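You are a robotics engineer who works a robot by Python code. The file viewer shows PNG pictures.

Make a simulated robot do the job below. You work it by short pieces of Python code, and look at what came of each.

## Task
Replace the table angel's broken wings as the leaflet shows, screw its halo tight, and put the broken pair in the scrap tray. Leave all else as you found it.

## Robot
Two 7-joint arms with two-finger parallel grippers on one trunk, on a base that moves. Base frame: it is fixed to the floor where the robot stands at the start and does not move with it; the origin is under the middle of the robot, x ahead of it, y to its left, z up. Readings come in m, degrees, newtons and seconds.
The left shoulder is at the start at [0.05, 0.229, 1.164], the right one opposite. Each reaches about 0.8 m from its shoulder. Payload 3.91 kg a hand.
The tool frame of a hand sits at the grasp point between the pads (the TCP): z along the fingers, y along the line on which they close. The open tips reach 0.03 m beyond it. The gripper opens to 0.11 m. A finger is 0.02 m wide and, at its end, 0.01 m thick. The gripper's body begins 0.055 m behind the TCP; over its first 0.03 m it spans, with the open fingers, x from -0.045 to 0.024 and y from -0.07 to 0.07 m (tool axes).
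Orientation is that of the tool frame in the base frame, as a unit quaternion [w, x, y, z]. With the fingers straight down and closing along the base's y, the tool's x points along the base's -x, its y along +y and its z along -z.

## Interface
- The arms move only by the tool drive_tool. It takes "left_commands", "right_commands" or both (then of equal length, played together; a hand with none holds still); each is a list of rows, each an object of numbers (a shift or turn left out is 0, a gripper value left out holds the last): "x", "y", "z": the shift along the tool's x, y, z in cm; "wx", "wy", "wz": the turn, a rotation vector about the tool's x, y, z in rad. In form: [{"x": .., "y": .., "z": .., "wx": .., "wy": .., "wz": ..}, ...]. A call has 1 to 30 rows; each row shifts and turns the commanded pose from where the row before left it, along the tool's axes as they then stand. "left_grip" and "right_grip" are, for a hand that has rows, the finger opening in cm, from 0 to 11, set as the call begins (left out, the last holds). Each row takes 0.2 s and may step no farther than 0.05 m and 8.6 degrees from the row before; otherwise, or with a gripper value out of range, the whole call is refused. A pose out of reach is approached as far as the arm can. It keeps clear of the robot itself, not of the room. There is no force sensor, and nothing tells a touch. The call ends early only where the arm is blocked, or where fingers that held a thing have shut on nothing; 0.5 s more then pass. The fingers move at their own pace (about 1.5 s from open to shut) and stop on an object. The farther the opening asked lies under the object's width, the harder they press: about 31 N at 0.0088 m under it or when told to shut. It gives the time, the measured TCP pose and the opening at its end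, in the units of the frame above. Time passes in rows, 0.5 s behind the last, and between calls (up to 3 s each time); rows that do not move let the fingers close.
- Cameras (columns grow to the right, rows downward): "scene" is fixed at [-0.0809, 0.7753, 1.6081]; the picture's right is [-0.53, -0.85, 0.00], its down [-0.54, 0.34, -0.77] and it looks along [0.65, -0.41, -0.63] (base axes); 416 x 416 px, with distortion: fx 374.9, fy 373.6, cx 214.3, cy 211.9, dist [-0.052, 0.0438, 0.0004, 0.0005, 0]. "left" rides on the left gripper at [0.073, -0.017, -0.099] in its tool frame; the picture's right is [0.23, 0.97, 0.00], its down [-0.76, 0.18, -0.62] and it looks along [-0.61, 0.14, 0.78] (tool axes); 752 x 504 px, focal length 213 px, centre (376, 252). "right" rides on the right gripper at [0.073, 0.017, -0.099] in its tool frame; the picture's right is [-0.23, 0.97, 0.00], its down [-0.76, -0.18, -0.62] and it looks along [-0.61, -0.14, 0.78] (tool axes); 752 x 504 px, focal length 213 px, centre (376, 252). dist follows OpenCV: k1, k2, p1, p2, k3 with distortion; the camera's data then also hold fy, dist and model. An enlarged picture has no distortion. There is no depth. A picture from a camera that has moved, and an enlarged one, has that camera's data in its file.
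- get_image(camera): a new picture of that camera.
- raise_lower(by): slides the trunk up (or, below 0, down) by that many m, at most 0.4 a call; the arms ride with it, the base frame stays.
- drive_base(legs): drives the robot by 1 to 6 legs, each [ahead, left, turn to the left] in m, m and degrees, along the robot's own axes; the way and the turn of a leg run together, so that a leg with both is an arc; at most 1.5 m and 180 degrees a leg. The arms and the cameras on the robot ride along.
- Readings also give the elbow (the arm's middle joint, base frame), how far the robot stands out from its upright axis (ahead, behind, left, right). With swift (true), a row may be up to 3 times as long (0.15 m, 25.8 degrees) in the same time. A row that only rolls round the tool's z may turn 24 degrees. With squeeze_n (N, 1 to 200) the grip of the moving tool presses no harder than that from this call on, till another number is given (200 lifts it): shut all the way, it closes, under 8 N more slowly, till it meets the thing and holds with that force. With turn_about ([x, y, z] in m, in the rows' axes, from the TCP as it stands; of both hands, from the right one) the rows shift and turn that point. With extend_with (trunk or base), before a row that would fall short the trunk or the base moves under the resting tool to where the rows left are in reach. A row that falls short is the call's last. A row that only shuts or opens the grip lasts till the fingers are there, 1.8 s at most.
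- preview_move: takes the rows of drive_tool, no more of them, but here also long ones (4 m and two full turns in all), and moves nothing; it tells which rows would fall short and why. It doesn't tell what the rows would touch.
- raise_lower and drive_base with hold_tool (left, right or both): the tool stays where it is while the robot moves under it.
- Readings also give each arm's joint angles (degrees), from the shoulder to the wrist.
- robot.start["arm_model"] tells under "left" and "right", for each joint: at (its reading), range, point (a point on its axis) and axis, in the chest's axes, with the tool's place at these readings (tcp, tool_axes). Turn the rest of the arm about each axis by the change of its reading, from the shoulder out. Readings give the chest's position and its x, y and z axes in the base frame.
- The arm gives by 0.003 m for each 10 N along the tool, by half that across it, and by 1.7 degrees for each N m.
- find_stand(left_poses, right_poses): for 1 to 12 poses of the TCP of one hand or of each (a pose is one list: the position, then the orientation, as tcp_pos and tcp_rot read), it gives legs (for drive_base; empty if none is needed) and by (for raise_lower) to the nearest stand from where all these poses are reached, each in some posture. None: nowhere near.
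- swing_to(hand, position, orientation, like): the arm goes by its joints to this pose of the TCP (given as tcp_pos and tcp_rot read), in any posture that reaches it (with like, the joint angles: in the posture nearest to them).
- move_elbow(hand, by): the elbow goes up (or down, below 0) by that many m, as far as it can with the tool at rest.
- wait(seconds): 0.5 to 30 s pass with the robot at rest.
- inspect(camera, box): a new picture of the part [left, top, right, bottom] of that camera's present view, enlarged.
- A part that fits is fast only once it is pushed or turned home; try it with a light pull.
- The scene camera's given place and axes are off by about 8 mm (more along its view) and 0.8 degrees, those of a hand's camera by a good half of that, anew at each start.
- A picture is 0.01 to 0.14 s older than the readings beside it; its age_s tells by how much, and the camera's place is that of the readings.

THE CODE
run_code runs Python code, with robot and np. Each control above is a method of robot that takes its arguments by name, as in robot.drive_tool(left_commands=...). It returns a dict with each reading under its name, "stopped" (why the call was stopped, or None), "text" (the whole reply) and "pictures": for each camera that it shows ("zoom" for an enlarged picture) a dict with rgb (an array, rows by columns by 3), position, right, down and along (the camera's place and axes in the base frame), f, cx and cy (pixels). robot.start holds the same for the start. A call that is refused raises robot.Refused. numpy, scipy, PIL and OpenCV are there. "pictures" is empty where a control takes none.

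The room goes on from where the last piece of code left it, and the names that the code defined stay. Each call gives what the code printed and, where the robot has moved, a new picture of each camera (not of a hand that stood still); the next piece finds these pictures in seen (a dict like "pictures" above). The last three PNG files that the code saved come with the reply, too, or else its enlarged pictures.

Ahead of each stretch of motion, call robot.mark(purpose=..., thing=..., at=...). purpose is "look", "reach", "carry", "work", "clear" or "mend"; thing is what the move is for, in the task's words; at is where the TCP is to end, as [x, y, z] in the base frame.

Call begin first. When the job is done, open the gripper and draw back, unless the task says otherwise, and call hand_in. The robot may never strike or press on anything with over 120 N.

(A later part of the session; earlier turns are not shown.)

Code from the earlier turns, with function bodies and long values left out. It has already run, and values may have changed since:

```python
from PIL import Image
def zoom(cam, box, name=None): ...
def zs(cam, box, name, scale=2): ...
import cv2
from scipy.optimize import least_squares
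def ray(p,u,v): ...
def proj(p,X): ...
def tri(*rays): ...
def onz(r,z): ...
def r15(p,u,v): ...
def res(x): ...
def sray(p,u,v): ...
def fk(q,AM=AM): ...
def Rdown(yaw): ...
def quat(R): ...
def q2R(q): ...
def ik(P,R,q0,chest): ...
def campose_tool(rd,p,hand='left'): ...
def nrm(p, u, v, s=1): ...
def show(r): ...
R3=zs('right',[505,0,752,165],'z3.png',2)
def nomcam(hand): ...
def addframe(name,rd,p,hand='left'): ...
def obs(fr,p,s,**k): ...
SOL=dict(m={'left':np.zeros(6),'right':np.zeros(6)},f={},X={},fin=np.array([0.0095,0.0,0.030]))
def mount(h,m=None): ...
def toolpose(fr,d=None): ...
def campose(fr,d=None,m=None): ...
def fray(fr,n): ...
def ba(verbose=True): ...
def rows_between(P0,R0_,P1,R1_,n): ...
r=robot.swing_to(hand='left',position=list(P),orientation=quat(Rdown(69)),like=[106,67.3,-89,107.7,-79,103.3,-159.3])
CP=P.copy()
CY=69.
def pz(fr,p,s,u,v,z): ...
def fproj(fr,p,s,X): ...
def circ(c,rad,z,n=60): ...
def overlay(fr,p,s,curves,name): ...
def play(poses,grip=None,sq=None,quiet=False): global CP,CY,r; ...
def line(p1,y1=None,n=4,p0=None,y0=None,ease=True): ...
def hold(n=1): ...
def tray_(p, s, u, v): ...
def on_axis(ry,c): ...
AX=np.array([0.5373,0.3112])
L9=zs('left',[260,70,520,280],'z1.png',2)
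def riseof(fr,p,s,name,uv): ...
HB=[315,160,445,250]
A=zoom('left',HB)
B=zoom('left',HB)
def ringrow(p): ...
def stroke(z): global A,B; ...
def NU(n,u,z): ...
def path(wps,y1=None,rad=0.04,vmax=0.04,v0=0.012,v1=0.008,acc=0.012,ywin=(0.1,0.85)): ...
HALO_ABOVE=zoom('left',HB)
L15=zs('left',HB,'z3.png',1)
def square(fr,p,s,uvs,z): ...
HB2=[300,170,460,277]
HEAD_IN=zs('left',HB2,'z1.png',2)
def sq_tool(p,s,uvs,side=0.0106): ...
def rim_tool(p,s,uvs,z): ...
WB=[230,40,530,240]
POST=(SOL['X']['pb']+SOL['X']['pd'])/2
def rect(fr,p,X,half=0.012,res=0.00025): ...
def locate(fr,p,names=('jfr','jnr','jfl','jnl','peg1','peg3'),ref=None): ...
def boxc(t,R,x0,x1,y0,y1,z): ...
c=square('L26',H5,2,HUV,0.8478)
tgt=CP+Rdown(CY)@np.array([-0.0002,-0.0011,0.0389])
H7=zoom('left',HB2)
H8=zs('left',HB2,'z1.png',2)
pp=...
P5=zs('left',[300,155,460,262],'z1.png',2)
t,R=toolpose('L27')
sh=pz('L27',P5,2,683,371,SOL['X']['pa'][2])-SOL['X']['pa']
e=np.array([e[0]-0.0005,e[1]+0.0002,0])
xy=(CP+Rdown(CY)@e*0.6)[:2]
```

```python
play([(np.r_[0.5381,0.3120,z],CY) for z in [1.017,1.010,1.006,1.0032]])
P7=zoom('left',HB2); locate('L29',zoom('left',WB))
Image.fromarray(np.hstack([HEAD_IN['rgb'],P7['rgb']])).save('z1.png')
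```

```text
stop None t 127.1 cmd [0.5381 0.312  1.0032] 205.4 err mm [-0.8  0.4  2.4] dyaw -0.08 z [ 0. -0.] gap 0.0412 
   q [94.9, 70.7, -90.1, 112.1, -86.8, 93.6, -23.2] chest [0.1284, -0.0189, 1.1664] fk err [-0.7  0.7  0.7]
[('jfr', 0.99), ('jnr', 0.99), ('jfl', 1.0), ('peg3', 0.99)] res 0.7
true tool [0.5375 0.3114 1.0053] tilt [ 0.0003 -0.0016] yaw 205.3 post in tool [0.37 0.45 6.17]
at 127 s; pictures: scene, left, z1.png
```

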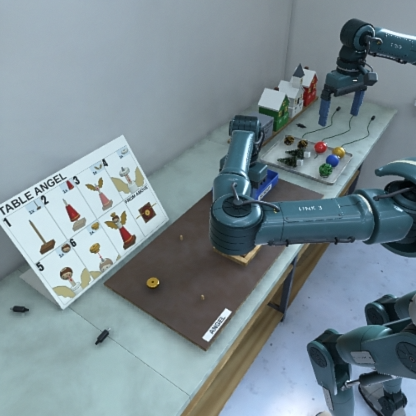

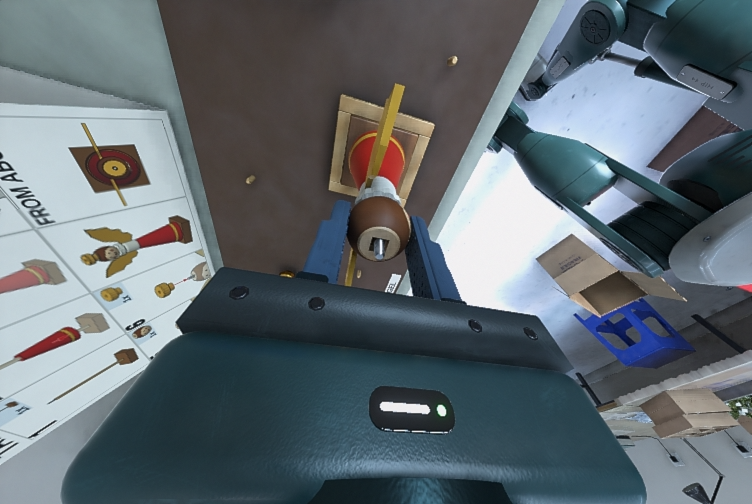

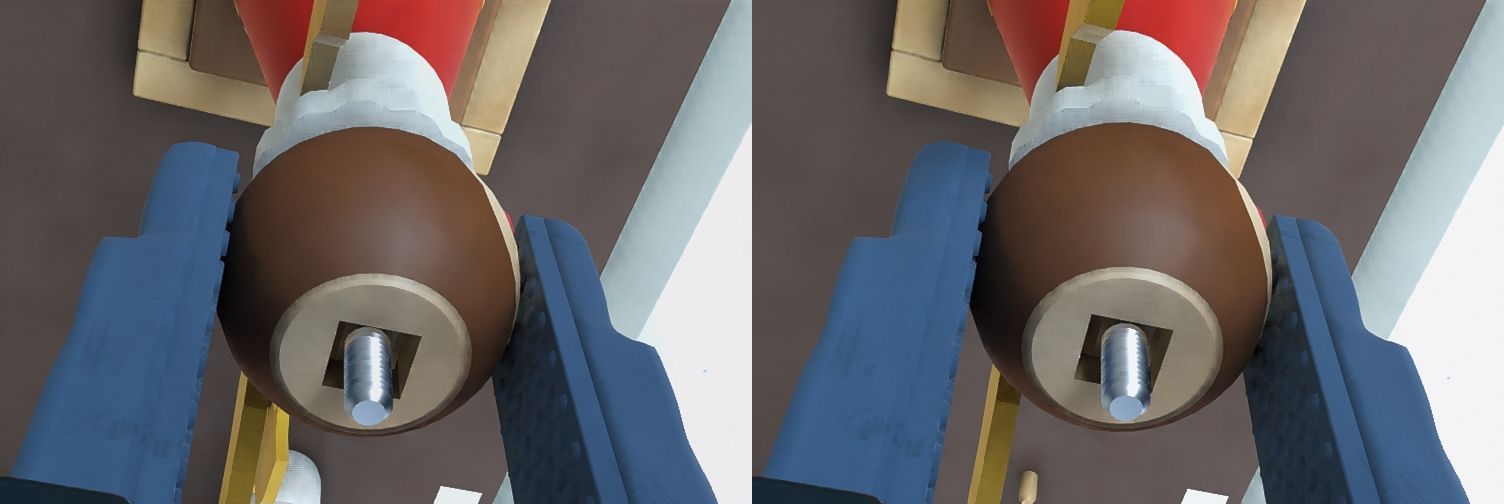

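```python
robot.mark(purpose='clear',thing='head',at=list(CP+[0,0,0.06]))
play(hold(1),grip=5.2)
P8=zoom('left',HB2); locate('L30',zoom('left',WB))
HP=SOL['X']['halop']
robot.mark(purpose='reach',thing='halo',at=[*HP[:2],0.8445])
g=HP[:2]+[-0.0005,0.0003]
pp=path([[*CP[:2],1.07],[*g,1.04],[*g,0.868]],y1=395,rad=[0.018,0.09],v0=0.025,acc=0.015,v1=0.012,ywin=(0.12,0.97))
print(len(pp),pp[:5]); play(pp)
A0=zs('left',HB,'z1.png',2); addframe('L31',r,A0)
Image.fromarray(P8['rgb']).resize((1504,1008),Image.BICUBIC).save('z2.png')
```

```text
stop None t 127.6 cmd [0.5381 0.312  1.0032] 205.4 err mm [0.1 0.  0.4] dyaw -0.08 z [ 0.0006 -0.0028] gap 0.0521 
   q [94.8, 70.7, -90.1, 112.2, -86.9, 93.4, -23.2] chest [0.1283, -0.0188, 1.1664] fk err [-0.6  0.1  0.1]
[('jfr', 0.99), ('jnr', 0.99), ('jfl', 1.0), ('peg3', 0.99)] res 1.1
true tool [0.5373 0.3114 1.0041] tilt [ 0.001  -0.0018] yaw 205.29 post in tool [0.48 0.32 4.97]
27 [(array([0.5381, 0.312 , 1.0148]), np.float64(205.4)), (array([0.5381, 0.312 , 1.0334]), np.float64(205.4)), (array([0.5381, 0.312 , 1.052 ]), np.float64(205.4)), (array([0.538 , 0.3203, 1.0672]), np.float64(211.67869281045753)), (array([0.5378, 0.3387, 1.0671]), np.float64(219.94013071895426))]
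stop None t 133.4 cmd [0.5353 0.5852 0.868 ] 395.0 err mm [ 0.5 -0.3 -1.1] dyaw -0.18 z [ 0.0017 -0.0054] gap 0.0521 
   q [79.3, 78.4, -97.5, 67.5, -84.6, 72.5, 113.2] chest [0.1288, -0.0186, 1.1638] fk err [ 1.   0.3 -0.2]
at 133 s; pictures: scene, left, z1.png, z2.png
```

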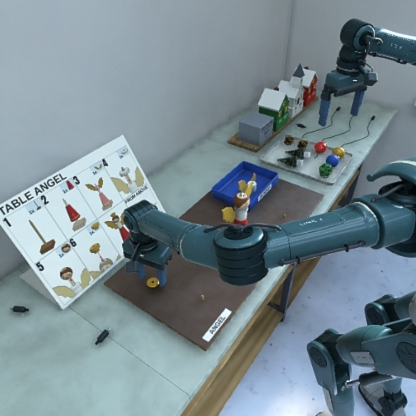

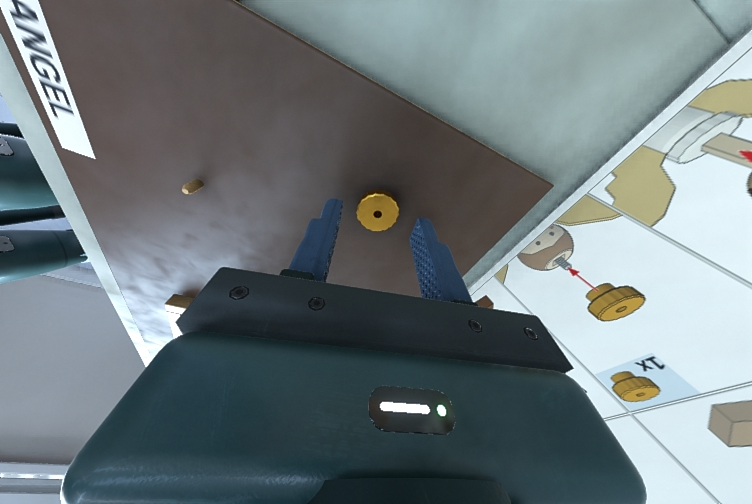

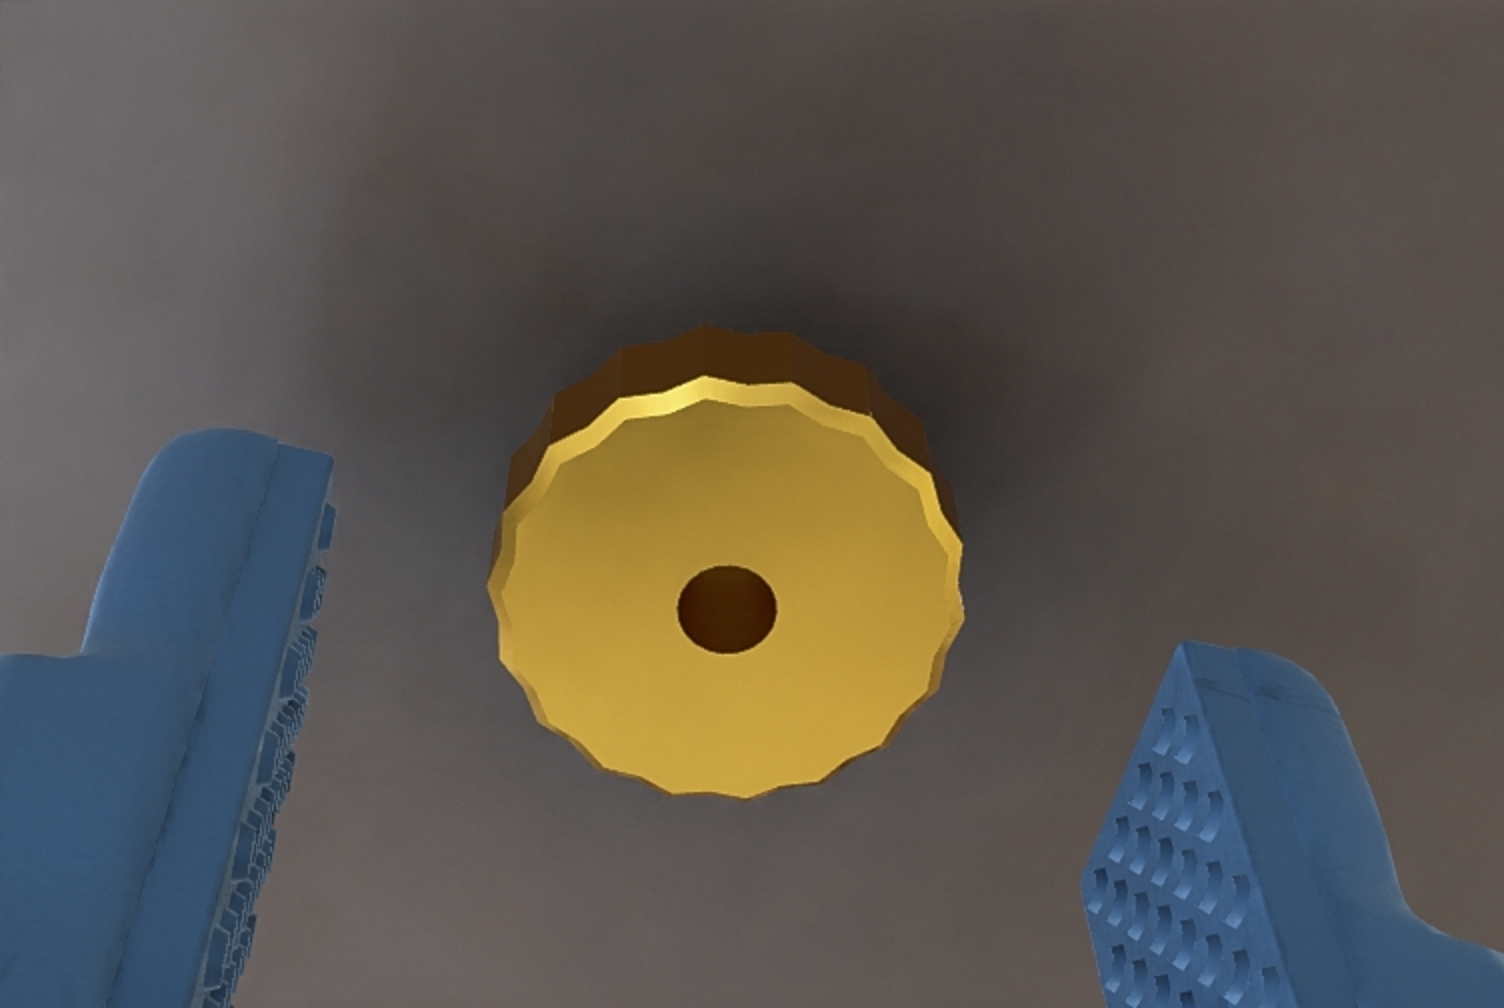

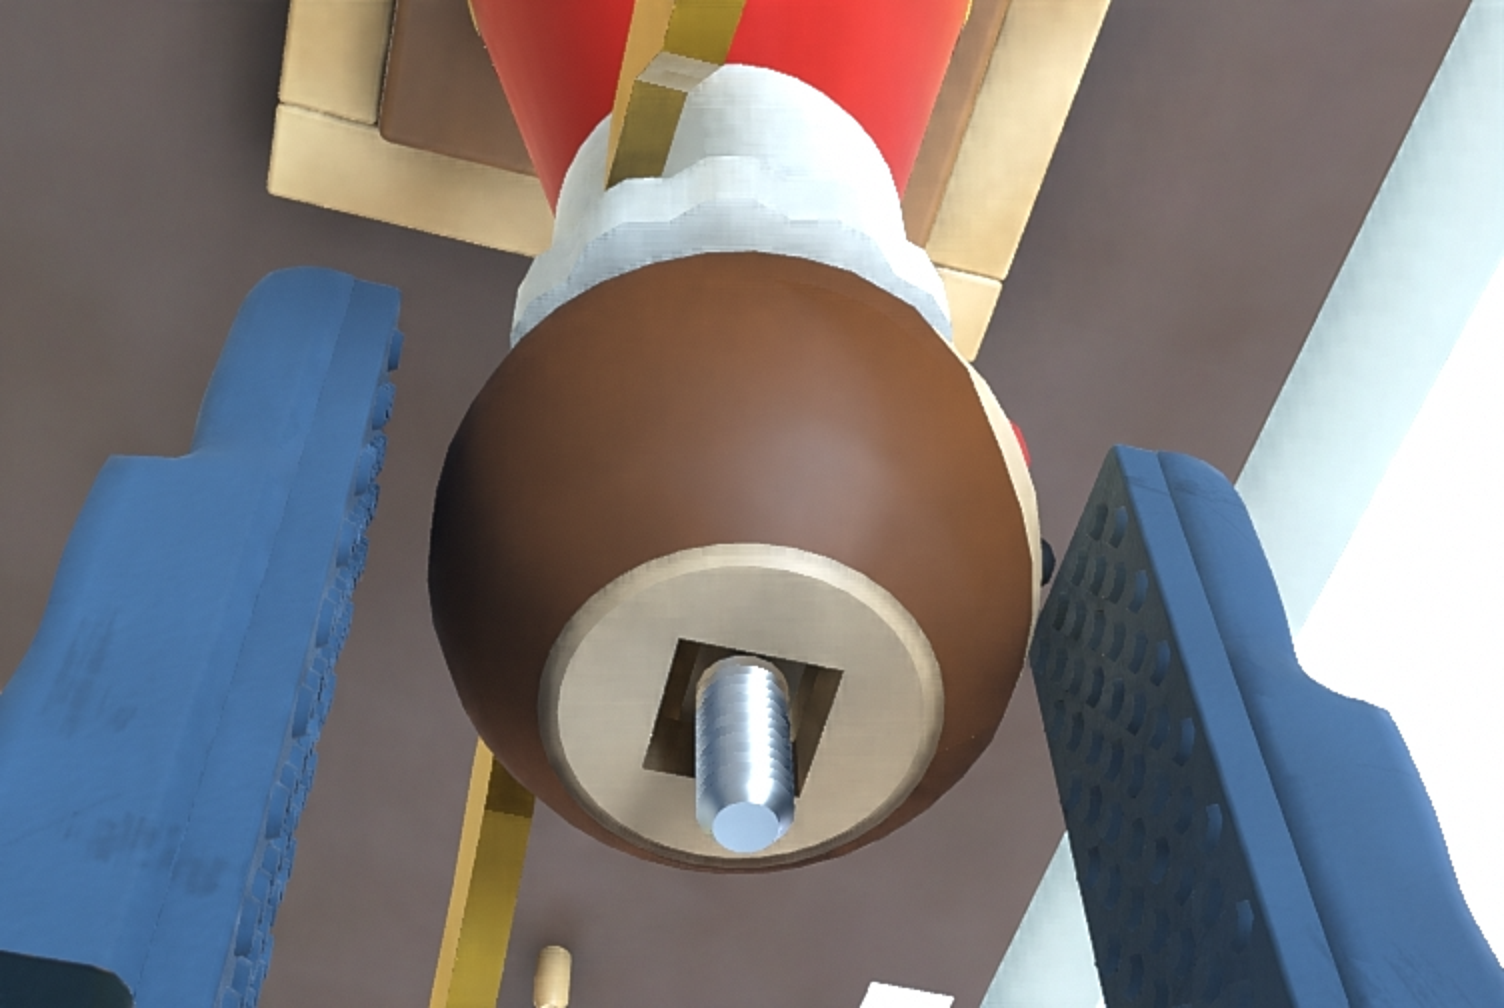

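```python
def hole_px(p,guess,rad=40):
    g=p['rgb'].astype(float); x0,y0=int(guess[0])-rad,int(guess[1])-rad
    w=g[y0:y0+2*rad,x0:x0+2*rad,1]; bg=np.median(np.r_[w[0],w[-1],w[:,0],w[:,-1]])
    m=(w<bg*0.72).astype(np.uint8); cs=cv2.findContours(m,cv2.RETR_EXTERNAL,cv2.CHAIN_APPROX_NONE)[0]
    e=cv2.fitEllipse(cv2.convexHull(np.vstack([c for c in cs if len(c)>15])))
    return np.array(e[0])+[x0+.5,y0+.5],e[1]
STUD=pz('L30',P8,2,744,827,1.015); print('stud',STUD)
A1=zoom('left',HB); uv,ax=hole_px(A1,(363,304)); print(uv,ax)
t,R=toolpose('L31'); e=onz(tray_(A1,1,*uv),t[2]-HP[2]); print('halo in tool',e*1000, 'earlier',onz(tray_(L15,1,369.5,404.5),0.0152)*1000)
assert np.linalg.norm(e[:2])<0.003
tgt=CP+Rdown(CY)@np.array([e[0]*0.7,e[1]*0.7,e[2]-0.0152])
play(line(tgt,n=3),grip=4.2)
A2=zoom('left',HB); uv,ax=hole_px(A2,(369,404)); e=onz(tray_(A2,1,*uv),0.0152); print(uv,ax,e*1000)
assert np.linalg.norm(e[:2])<0.002
if abs(e[0])>0.0006: play([(CP+Rdown(CY)@np.array([e[0]*0.7,0,0]),CY)]*3,grip=0,sq=200)
else: play(hold(1),grip=0,sq=200)
A3=zs('left',HB,'z1.png',1); uv,ax=hole_px(A3,(369,404)); HOFF=onz(tray_(A3,1,*uv),0.0152); print(uv,ax,HOFF*1000)
```

```text
stud [0.5376 0.3112 1.015 ]
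[363.5398 304.7718] (44.151771545410156, 49.93955993652344)
halo in tool [ 0.7762 -0.5039 38.0674] earlier [ 0.3413  0.0661 15.2   ]
stop None t 134.3 cmd [0.5347 0.5854 0.8451] 395.0 err mm [1.3 0.1 1.8] dyaw -0.28 z [-0.0062  0.001 ] gap 0.042 
   q [76.5, 76.9, -98.3, 65.6, -83.7, 69.6, 112.7] chest [0.1288, -0.0186, 1.1638] fk err [0.2 0.9 0.6]
[368.1307 400.9141] (46.75021743774414, 55.80171203613281) [ 0.7929 -0.2126 15.2   ]
stop None t 135.2 cmd [0.5343 0.5859 0.8451] 395.0 err mm [ 2.1 -0.3  1.4] dyaw -0.28 z [-0.0062  0.001 ] gap 0.0306 
   q [76.4, 76.7, -98.2, 65.2, -83.7, 69.6, 112.4] chest [0.1287, -0.0186, 1.1638] fk err [1.3 1.4 0.4]
[366.3253 401.552 ] (46.734073638916016, 55.69383239746094) [ 0.657  -0.3973 15.2   ]
at 135 s; pictures: scene, left, z1.png
```

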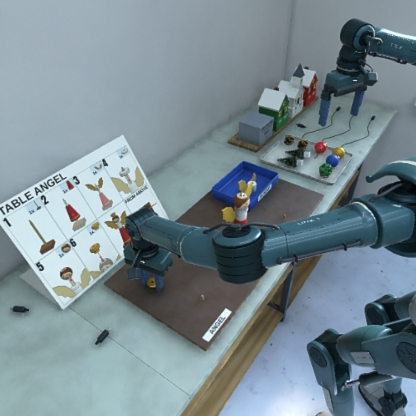

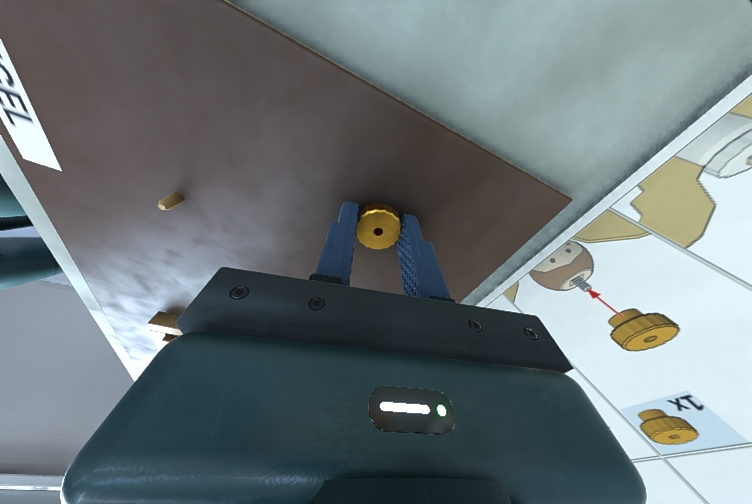

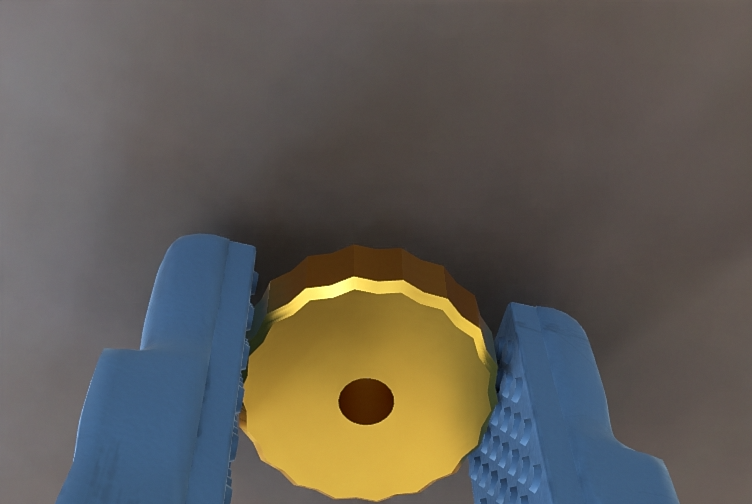

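```python
robot.mark(purpose='carry',thing='halo',at=[*AX,1.042])
pp=path([[*CP[:2],1.072],[0.5381,0.3112,1.072],[0.5381,0.3112,1.057]],rad=[0.10,0.015],v0=0.012,acc=0.012,v1=0.006)
play(pp)
A4=zoom('left',[240,60,540,260]); locate('L32',A4,names=('jfr','jnr','jfl','jnl','peg1','peg3'))
A5=zoom('left',HB)
Image.fromarray(np.hstack([HALO_ABOVE['rgb'][:,150:600],A5['rgb'][:,150:600]])).resize((1800,1008),Image.BICUBIC).save('z1.png')
```

```text
stop None t 138.7 cmd [0.5381 0.3112 1.057 ] 395.0 err mm [1.1 0.1 0.8] dyaw -0.28 z [-0.0045  0.0001] gap 0.0306 
   q [102.3, 69.1, -88.9, 109.7, -81.4, 100.4, 166.3] chest [0.1287, -0.0192, 1.1631] fk err [0.7 1.1 1.4]
[('jnr', 0.98), ('jnl', 0.95)] res 0.6
true tool [0.5389 0.3113 1.058 ] tilt [-0.0035  0.0001] yaw 34.81 post in tool [ 0.43 -1.46 58.84]
at 139 s; pictures: scene, left, z1.png
```

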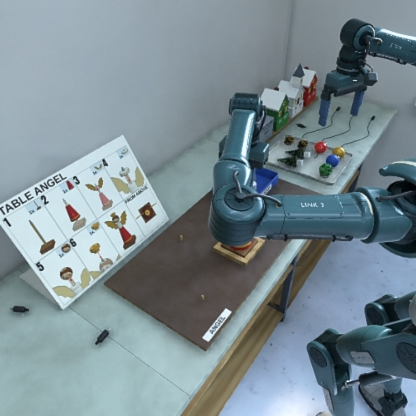

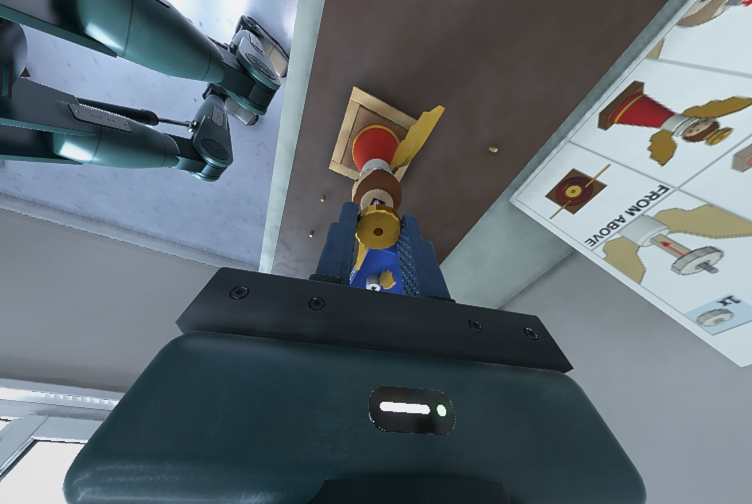

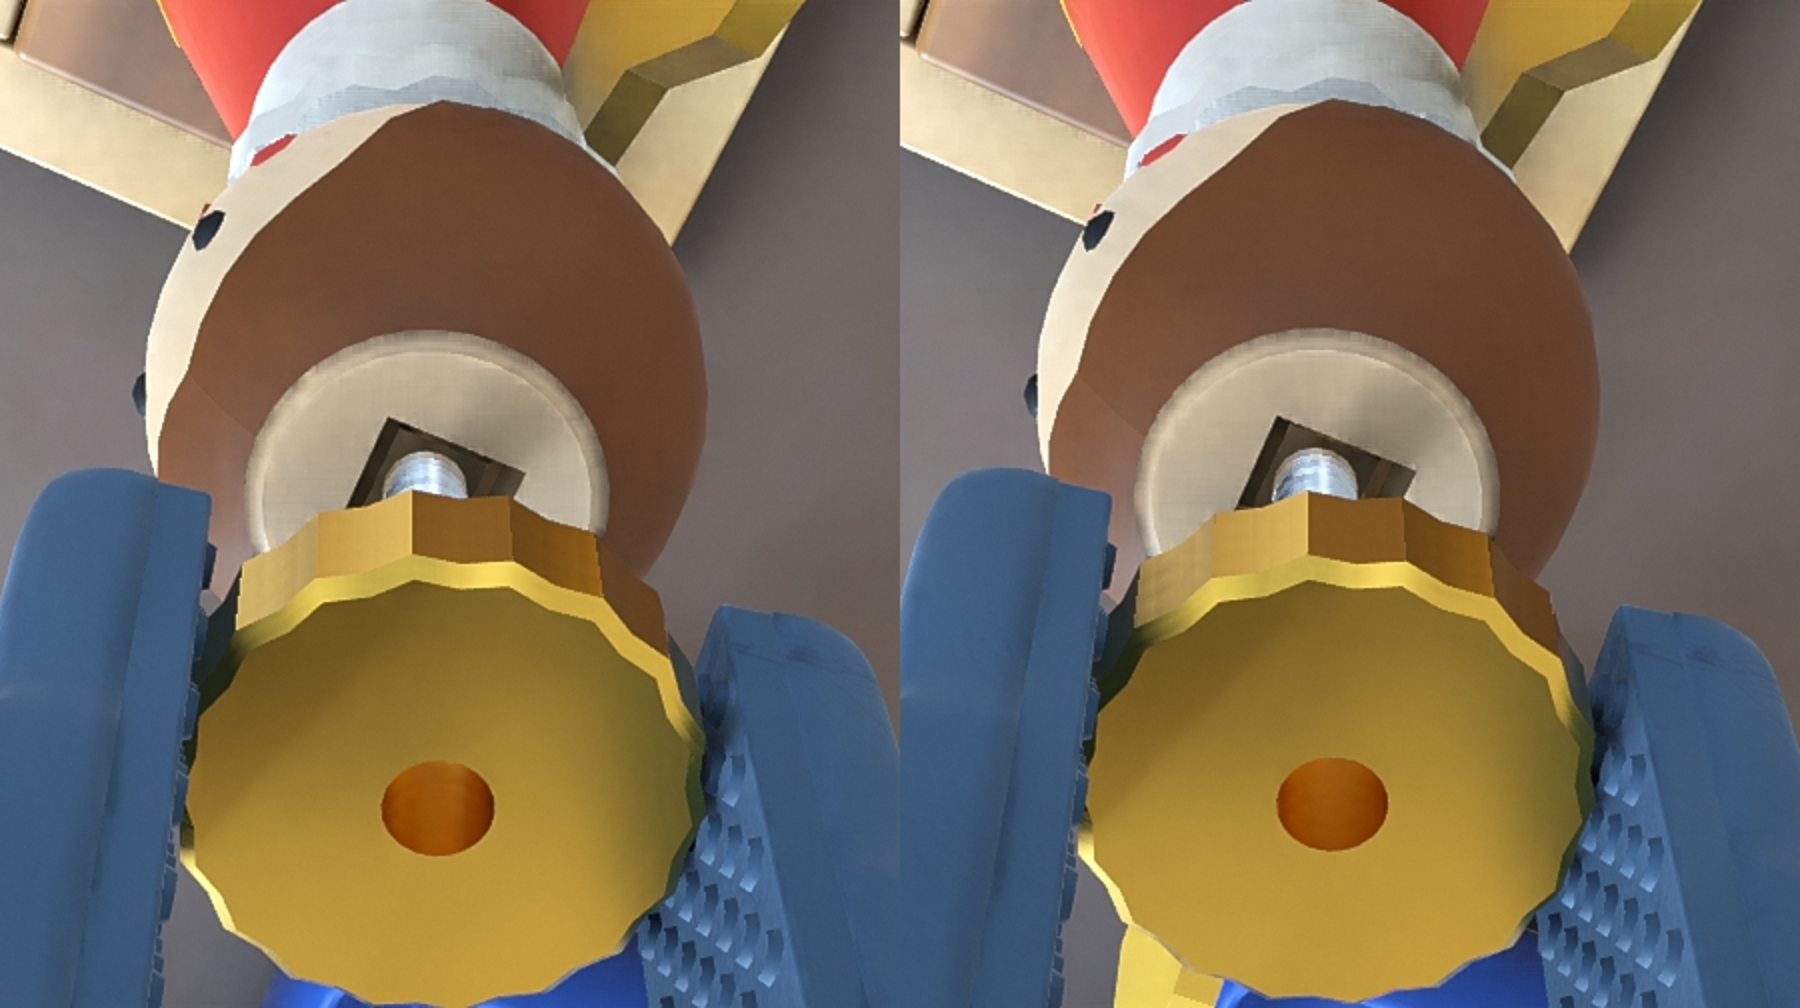

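```python
def ring_fit(p,z):
    """centre of the head's top ring (r=13 mm) in the tool frame, from its far arc"""
    a,B_=mount('left'); g=cv2.GaussianBlur(p['rgb'].astype(np.float32),(0,0),0.8); g=g[...,2]/(g[...,0]+5); pts=[]
    for th in np.radians(np.linspace(-75,50,26)):
        rr=np.linspace(.0112,.0156,90); X=np.stack([rr*np.cos(th),rr*np.sin(th),np.full(90,z)],1)
        c=(X-a)@B_; u=p['cx']+p['f']*c[:,0]/c[:,2]-.5; v=p['cy']+p['f']*c[:,1]/c[:,2]-.5
        s=cv2.remap(g,u[None].astype(np.float32),v[None].astype(np.float32),cv2.INTER_LINEAR)[0]
        k=np.where(s>(s.max()+s[-5:].mean())/2)[0]
        if len(k) and s.max()-s[-5:].mean()>0.12: pts.append(X[k[-1],:2])
    pts=np.array(pts); s=least_squares(lambda x:np.linalg.norm(pts-x[:2],axis=1)-x[2],[0,0,.013],loss='soft_l1',f_scale=1e-4)
    return s.x*1000,len(pts)
print('P8',ring_fit(P8,0.0009),'H8',ring_fit(H8,0.0013),'A5',ring_fit(A5,1.058-1.0032))
d=Rdown(CY)@np.array([0,-0.0005,0])
play([(CP+d+[0,0,-0.0035],CY),(CP+d+[0,0,-0.0068],CY)])
A6=zs('left',HB,'z1.png',1.5); t,R=locate('L33',zoom('left',[240,60,540,260]),ref=('L5',L9))
print(ring_fit(A6,t[2]-1.0032),'stud in tool',R.T@(STUD-t)*1000)
```

```text
P8 (array([-0.1122, -0.0266, 13.0593]), 26) H8 (array([ 0.3963, -0.1476, 12.9422]), 26) A5 (array([-0.0379, -0.8413, 13.0911]), 26)
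stop None t 139.5 cmd [0.5377 0.3109 1.0502] 395.0 err mm [ 0.1 -0.8  1.1] dyaw -0.18 z [-0.0027 -0.0008] gap 0.0306 
   q [101.6, 69.3, -89.2, 110.1, -82.0, 99.6, 166.3] chest [0.1287, -0.0192, 1.163] fk err [0.9 1.2 1.8]
[('jnr', 1.0), ('jnl', 1.0), ('peg1', 0.98), ('peg3', 0.99)] res 0.6
true tool [0.5388 0.3112 1.051 ] tilt [-0.0028 -0.0003] yaw 34.87 post in tool [ 0.52 -1.36 51.83]
(array([ 0.3704, -0.8607, 12.992 ]), 26) stud in tool [ 0.581  -0.8945 35.98  ]
at 140 s; pictures: scene, left, z1.png
```

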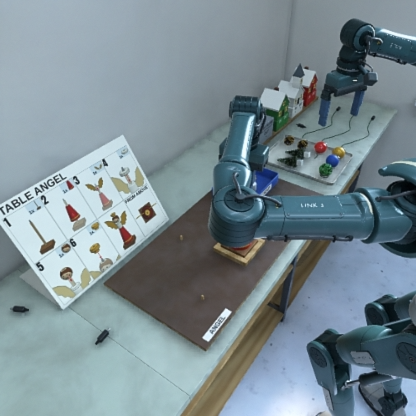

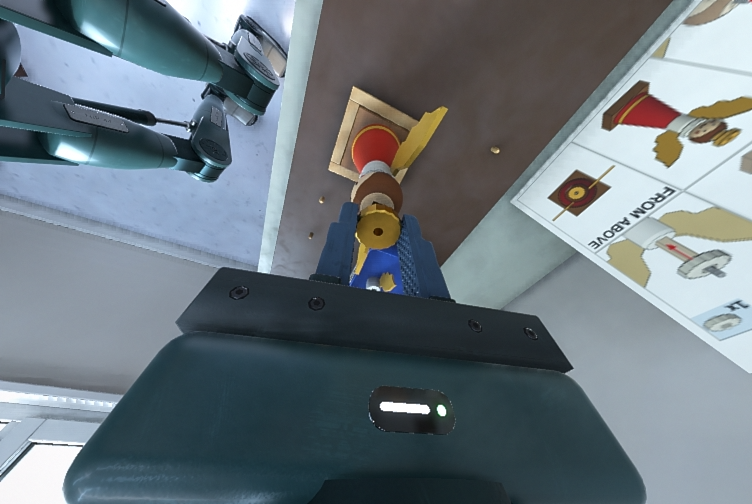

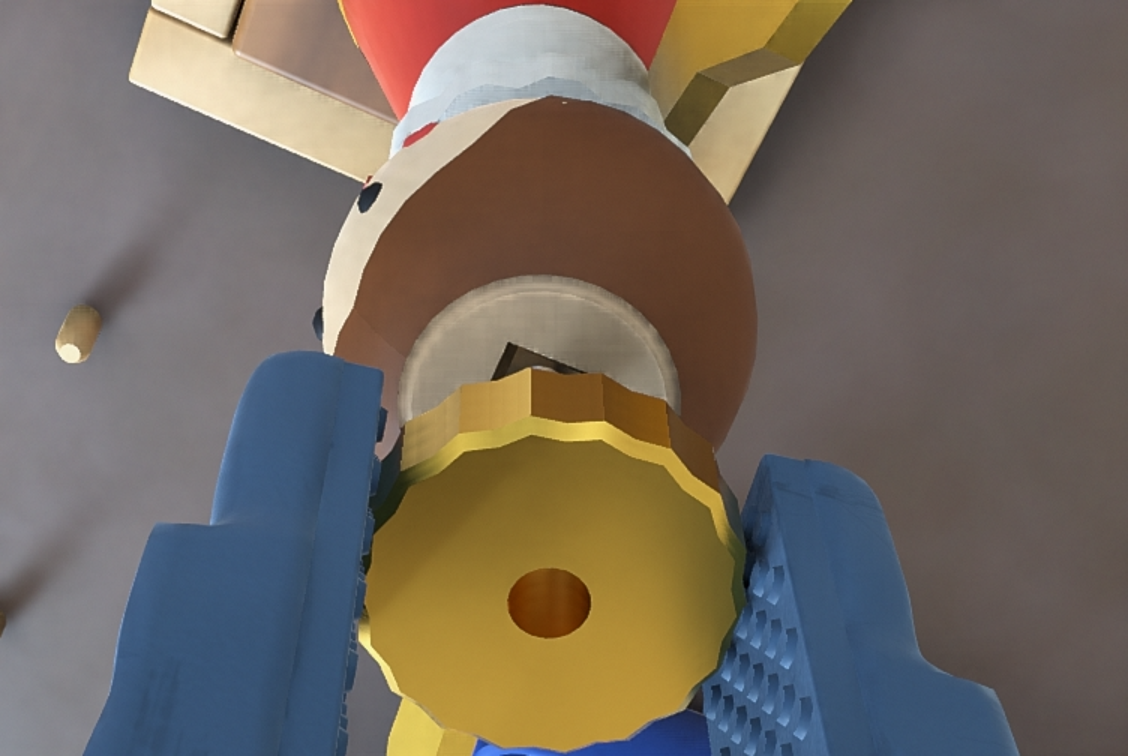

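```python
xy=(CP+Rdown(CY)@np.array([0,-0.0003,0]))[:2]
play([(np.r_[xy,z],CY) for z in [1.048,1.0455,1.043,1.0402]])
A7=zoom('left',HB); t,R=locate('L34',zoom('left',[240,60,540,260]),ref=('L5',L9))
def gapmm(p):
    uv,_=hole_px(p,(368,403)); return (uv[1]-ringrow(p)-170.0)/3.9
print('gap now',gapmm(A7),'ref stroke5 start (3.6)',gapmm(A),'end (7)',gapmm(B))
Image.fromarray(np.hstack([A['rgb'][:,150:600],A7['rgb'][:,150:600]])).save('z1.png')
```

```text
stop None t 140.5 cmd [0.5374 0.3107 1.0402] 395.0 err mm [-0.2  0.9  2.1] dyaw -0.18 z [-0.0045  0.0001] gap 0.0306 
   q [100.6, 69.7, -89.5, 110.8, -82.7, 98.5, 166.5] chest [0.1284, -0.0192, 1.1632] fk err [-0.1  0.9  3.4]
[('jfr', 0.96), ('jnr', 0.99), ('jnl', 1.0), ('peg1', 0.96), ('peg3', 0.99)] res 10.5
true tool [0.5374 0.3106 1.0431] tilt [-0.0043 -0.0003] yaw 34.85 post in tool [ 0.15  0.14 43.92]
gap now 2.8166692841070256 ref stroke5 start (3.6) 3.6063539930313335 end (7) 6.754338477250147
at 141 s; pictures: scene, left, z1.png
```

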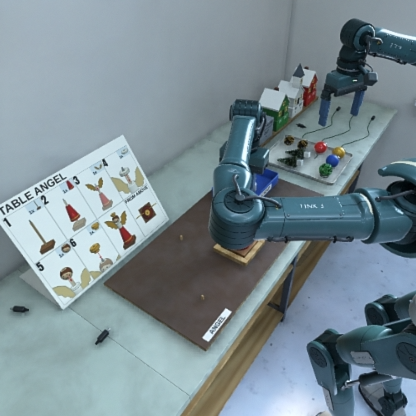

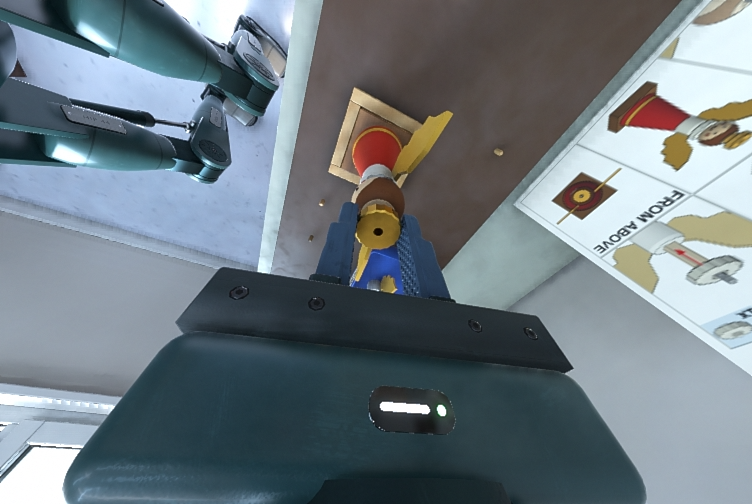

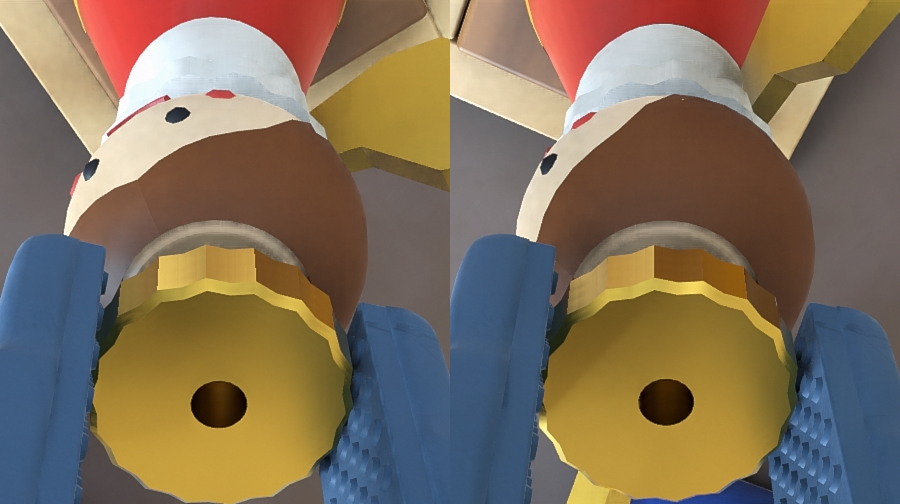

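```python
robot.mark(purpose='work',thing='halo',at=[*AX,1.038])
play(line([0.5375,0.3112,CP[2]-0.0006],CY-326,n=16,ease=False))
A8=zoom('left',HB); print('gap',gapmm(A7),gapmm(A8))
Image.fromarray(np.hstack([A7['rgb'][:,150:600],A8['rgb'][:,150:600],A['rgb'][:,150:600]])).save('z1.png')
```

```text
stop None t 144.3 cmd [0.5375 0.3112 1.0396] 69.0 err mm [-1.   0.5  3.3] dyaw -0.43 z [-0.0004 -0.002 ] gap 0.0306 
   q [95.1, 69.9, -83.1, 111.1, -84.0, 100.1, -159.5] chest [0.1287, -0.0192, 1.1634] fk err [-0.9  0.7  3.1]
gap 2.8166692841070256 2.189867467056089
at 144 s; pictures: scene, left, z1.png
```

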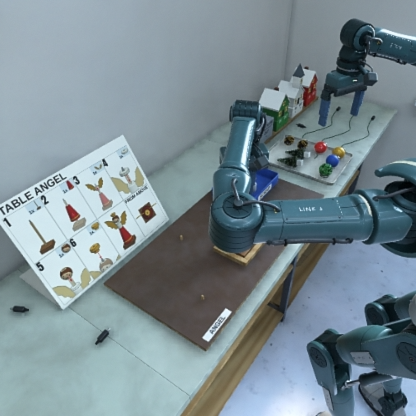

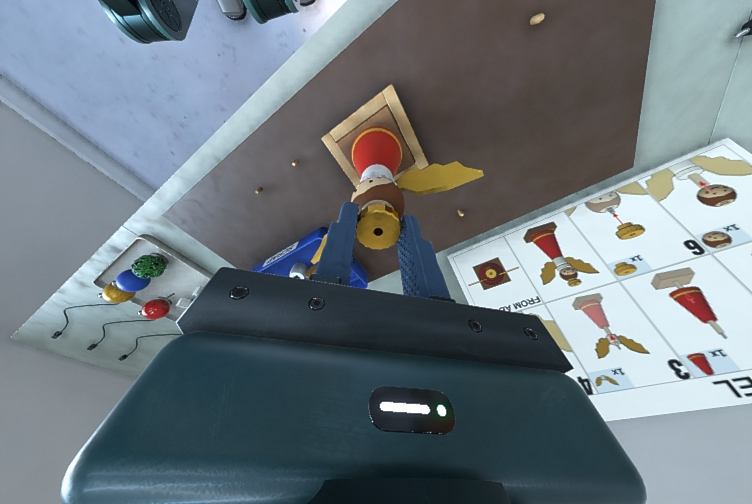

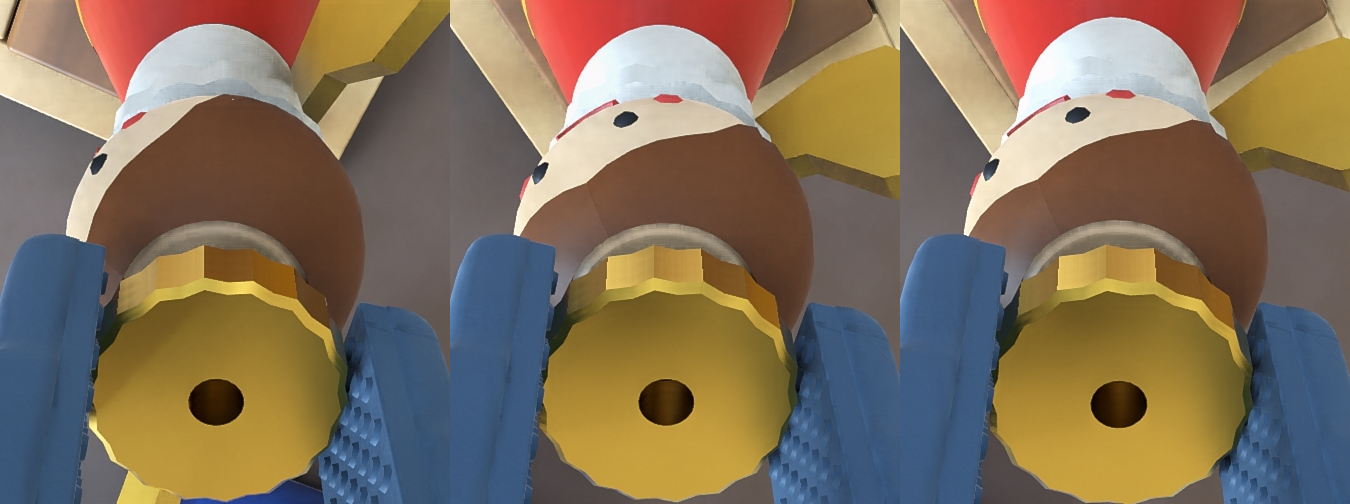

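```python
def knurl(p):
    """phase (deg, mod 20) of the halo's knurl in the tool frame"""
    uv,_=hole_px(p,(368,403)); c0=onz(tray_(p,1,*uv),0.0155); a,B_=mount('left')
    th=np.radians(np.arange(125,235,0.5)); rr=np.linspace(.0135,.0175,81)
    X=np.stack([c0[0]+np.outer(np.cos(th),rr),c0[1]+np.outer(np.sin(th),rr),np.full((len(th),81),0.0165)],-1)
    c=(X-a)@B_; u=p['cx']+p['f']*c[...,0]/c[...,2]-.5; v=p['cy']+p['f']*c[...,1]/c[...,2]-.5
    im=cv2.remap(p['rgb'],u.astype(np.float32),v.astype(np.float32),cv2.INTER_LINEAR).astype(float)
    e=((im[...,0]-im[...,2])>45).sum(1).astype(float); e-=np.polyval(np.polyfit(th,e,2),th)
    return round(float(np.degrees(np.angle((e*np.exp(18j*th)).sum()))/18%20),1)
def rewind(z,sq=None):
    global A
    play(hold(2)+line([0.5375,0.3112,z],395.,n=14,ease=False),grip=4.4)
    play(hold(1),grip=0,sq=sq)
    A=zoom('left',HB); print('hole',hole_px(A,(368,403))[0],'gap',round(gapmm(A),2),'knurl',knurl(A))
def screw(deg=326,n=15):
    global B
    play(line(CP+[0,0,-0.001*deg/360],CY-deg,n=n,ease=False))
    B=zoom('left',HB); print('hole',hole_px(B,(368,403))[0],'gap',round(gapmm(B),2),'knurl',knurl(B))
    Image.fromarray(np.hstack([A['rgb'][:,150:600],B['rgb'][:,150:600]])).save('z2.png')
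print(knurl(A7),knurl(A8))
rewind(1.0402); screw()
```

```text
4.4 0.5
stop None t 148.2 cmd [0.5375 0.3112 1.0402] 395.0 err mm [ 0.1 -1.  -0.5] dyaw -0.13 z [0.0018 0.0035] gap 0.0446 
   q [101.9, 69.7, -91.0, 111.1, -82.6, 98.1, 166.8] chest [0.1285, -0.0193, 1.1616] fk err [-0.7 -0.1  3.5]
stop None t 148.9 cmd [0.5375 0.3112 1.0402] 395.0 err mm [ 0.4 -0.8 -0.6] dyaw -0.13 z [0.0018 0.0035] gap 0.0306 
   q [101.9, 69.7, -91.0, 111.0, -82.7, 98.1, 166.8] chest [0.1286, -0.0193, 1.1616] fk err [-0.2  0.5  3.5]
hole [368.8161 400.6546] gap 2.44 knurl 8.0
stop None t 152.5 cmd [0.5375 0.3112 1.0393] 69.0 err mm [-0.5  0.9  0.3] dyaw -0.32 z [0.0004 0.002 ] gap 0.0306 
   q [95.6, 69.7, -84.3, 111.0, -84.3, 99.6, -159.3] chest [0.1282, -0.0192, 1.1638] fk err [0.2 0.6 0.3]
hole [368.8281 400.7446] gap 1.84 knurl 6.6
at 152 s; pictures: scene, z2.png
```

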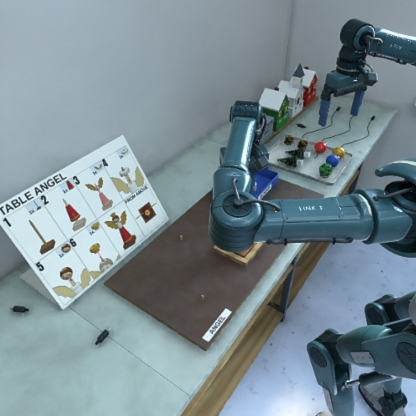

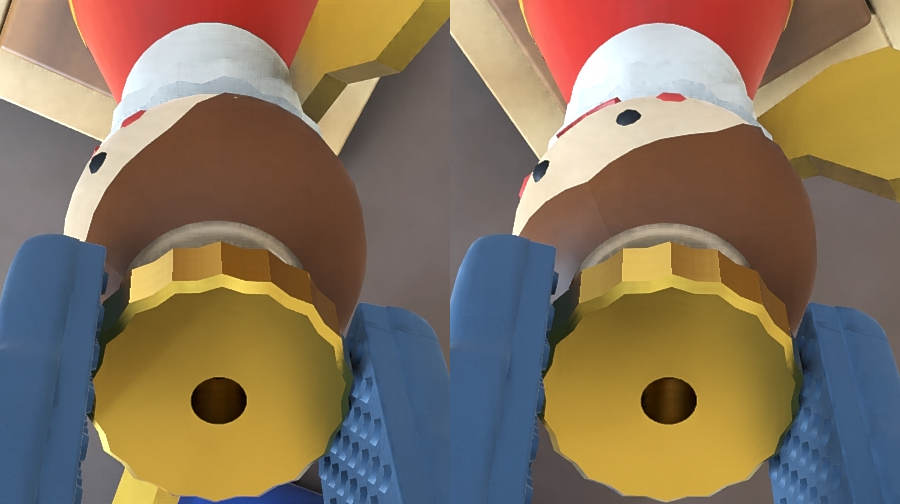

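```python
RB=[627,30,752,114]
RZ=zs('right',RB,'z1.png',1.5); print(RZ['position'],R3['position'])
print('start px', (nrm(R3,1308,492,2)[:2]*RZ['f']+[RZ['cx'],RZ['cy']])*1.5, 'eyeR',(nrm(R3,1007,398,2)[:2]*RZ['f']+[RZ['cx'],RZ['cy']])*1.5)
print(fproj('R1',RZ,1.5,[SOL['X']['halo'],SOL['X']['halo']+[0,0,0.001]]))
```

```text
[0.472  0.0123 1.263 ] [0.4719 0.0122 1.263 ]
start px [838.2786 457.2166] eyeR [393.367  318.2741]
[[837.5642 456.7592]
 [850.4547 456.6714]]
at 152 s; pictures: z1.png
```

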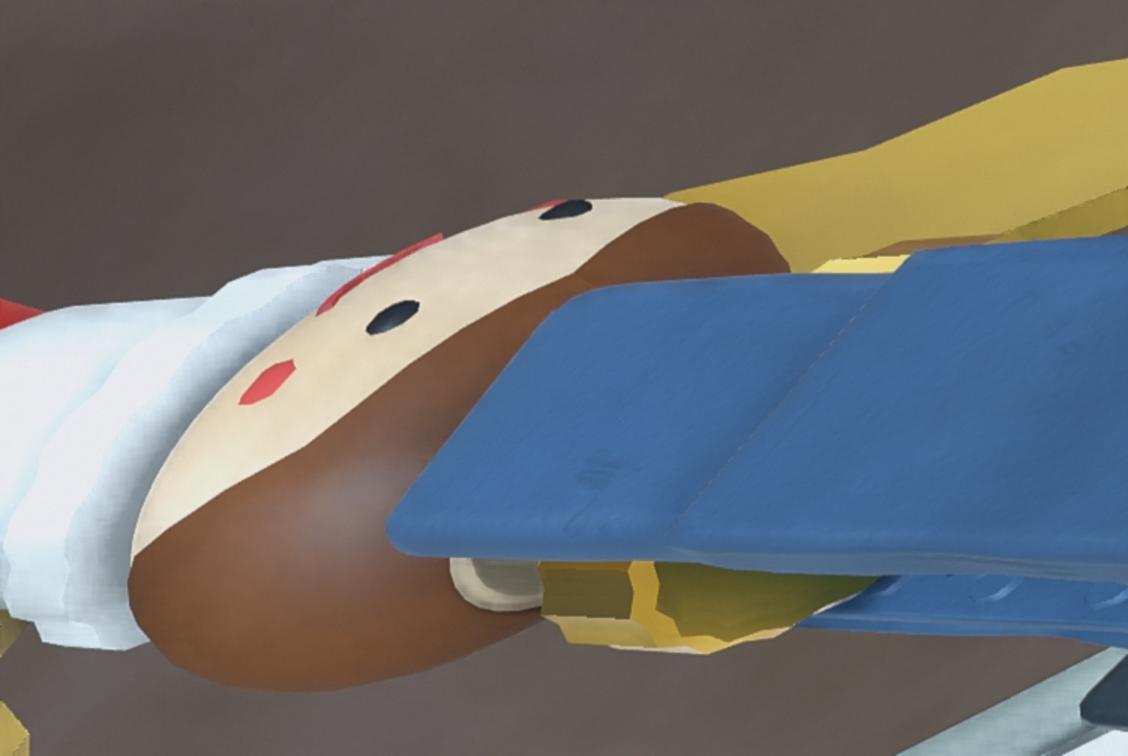

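```python
def rewind(z,sq=None):
    global A,RA
    play(hold(2)+line([0.5375,0.3112,z],395.,n=14,ease=False),grip=4.4)
    RA=zoom('right',RB)
    play(hold(1),grip=0,sq=sq)
    A=zoom('left',HB); print('hole',hole_px(A,(368,403))[0],'gap',round(gapmm(A),2),'knurl',knurl(A))
rewind(1.0395); screw()
RZ=zoom('right',RB)
Image.fromarray(np.hstack([RA['rgb'][:,200:],RZ['rgb'][:,200:]])).resize((1656,756),Image.BICUBIC).save('z1.png')
```

```text
stop None t 156.5 cmd [0.5375 0.3112 1.0395] 395.0 err mm [-1.5 -0.5 -0.3] dyaw -0.03 z [ 0.0018 -0.0009] gap 0.0444 
   q [102.2, 70.1, -91.7, 111.4, -82.5, 97.5, 166.7] chest [0.1283, -0.0195, 1.161] fk err [-1.9  0.4  2. ]
stop None t 157.2 cmd [0.5375 0.3112 1.0395] 395.0 err mm [-1.4 -0.4 -0.2] dyaw -0.03 z [ 0.0035 -0.0018] gap 0.031 
   q [102.2, 70.1, -91.6, 111.4, -82.5, 97.5, 166.7] chest [0.1284, -0.0195, 1.1611] fk err [-1.7  0.3  2.5]
hole [368.1578 401.966 ] gap 1.72 knurl 10.9
stop None t 160.7 cmd [0.5375 0.3112 1.0386] 69.0 err mm [-0.4 -1.8  1. ] dyaw -0.2 z [0.0004 0.002 ] gap 0.031 
   q [94.2, 69.9, -83.3, 111.5, -84.8, 99.5, -159.0] chest [0.1283, -0.0188, 1.1678] fk err [-1.3  0.1 -2.8]
hole [368.3224 401.8975] gap 1.0 knurl 13.0
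at 161 s; pictures: scene, z2.png, z1.png
```

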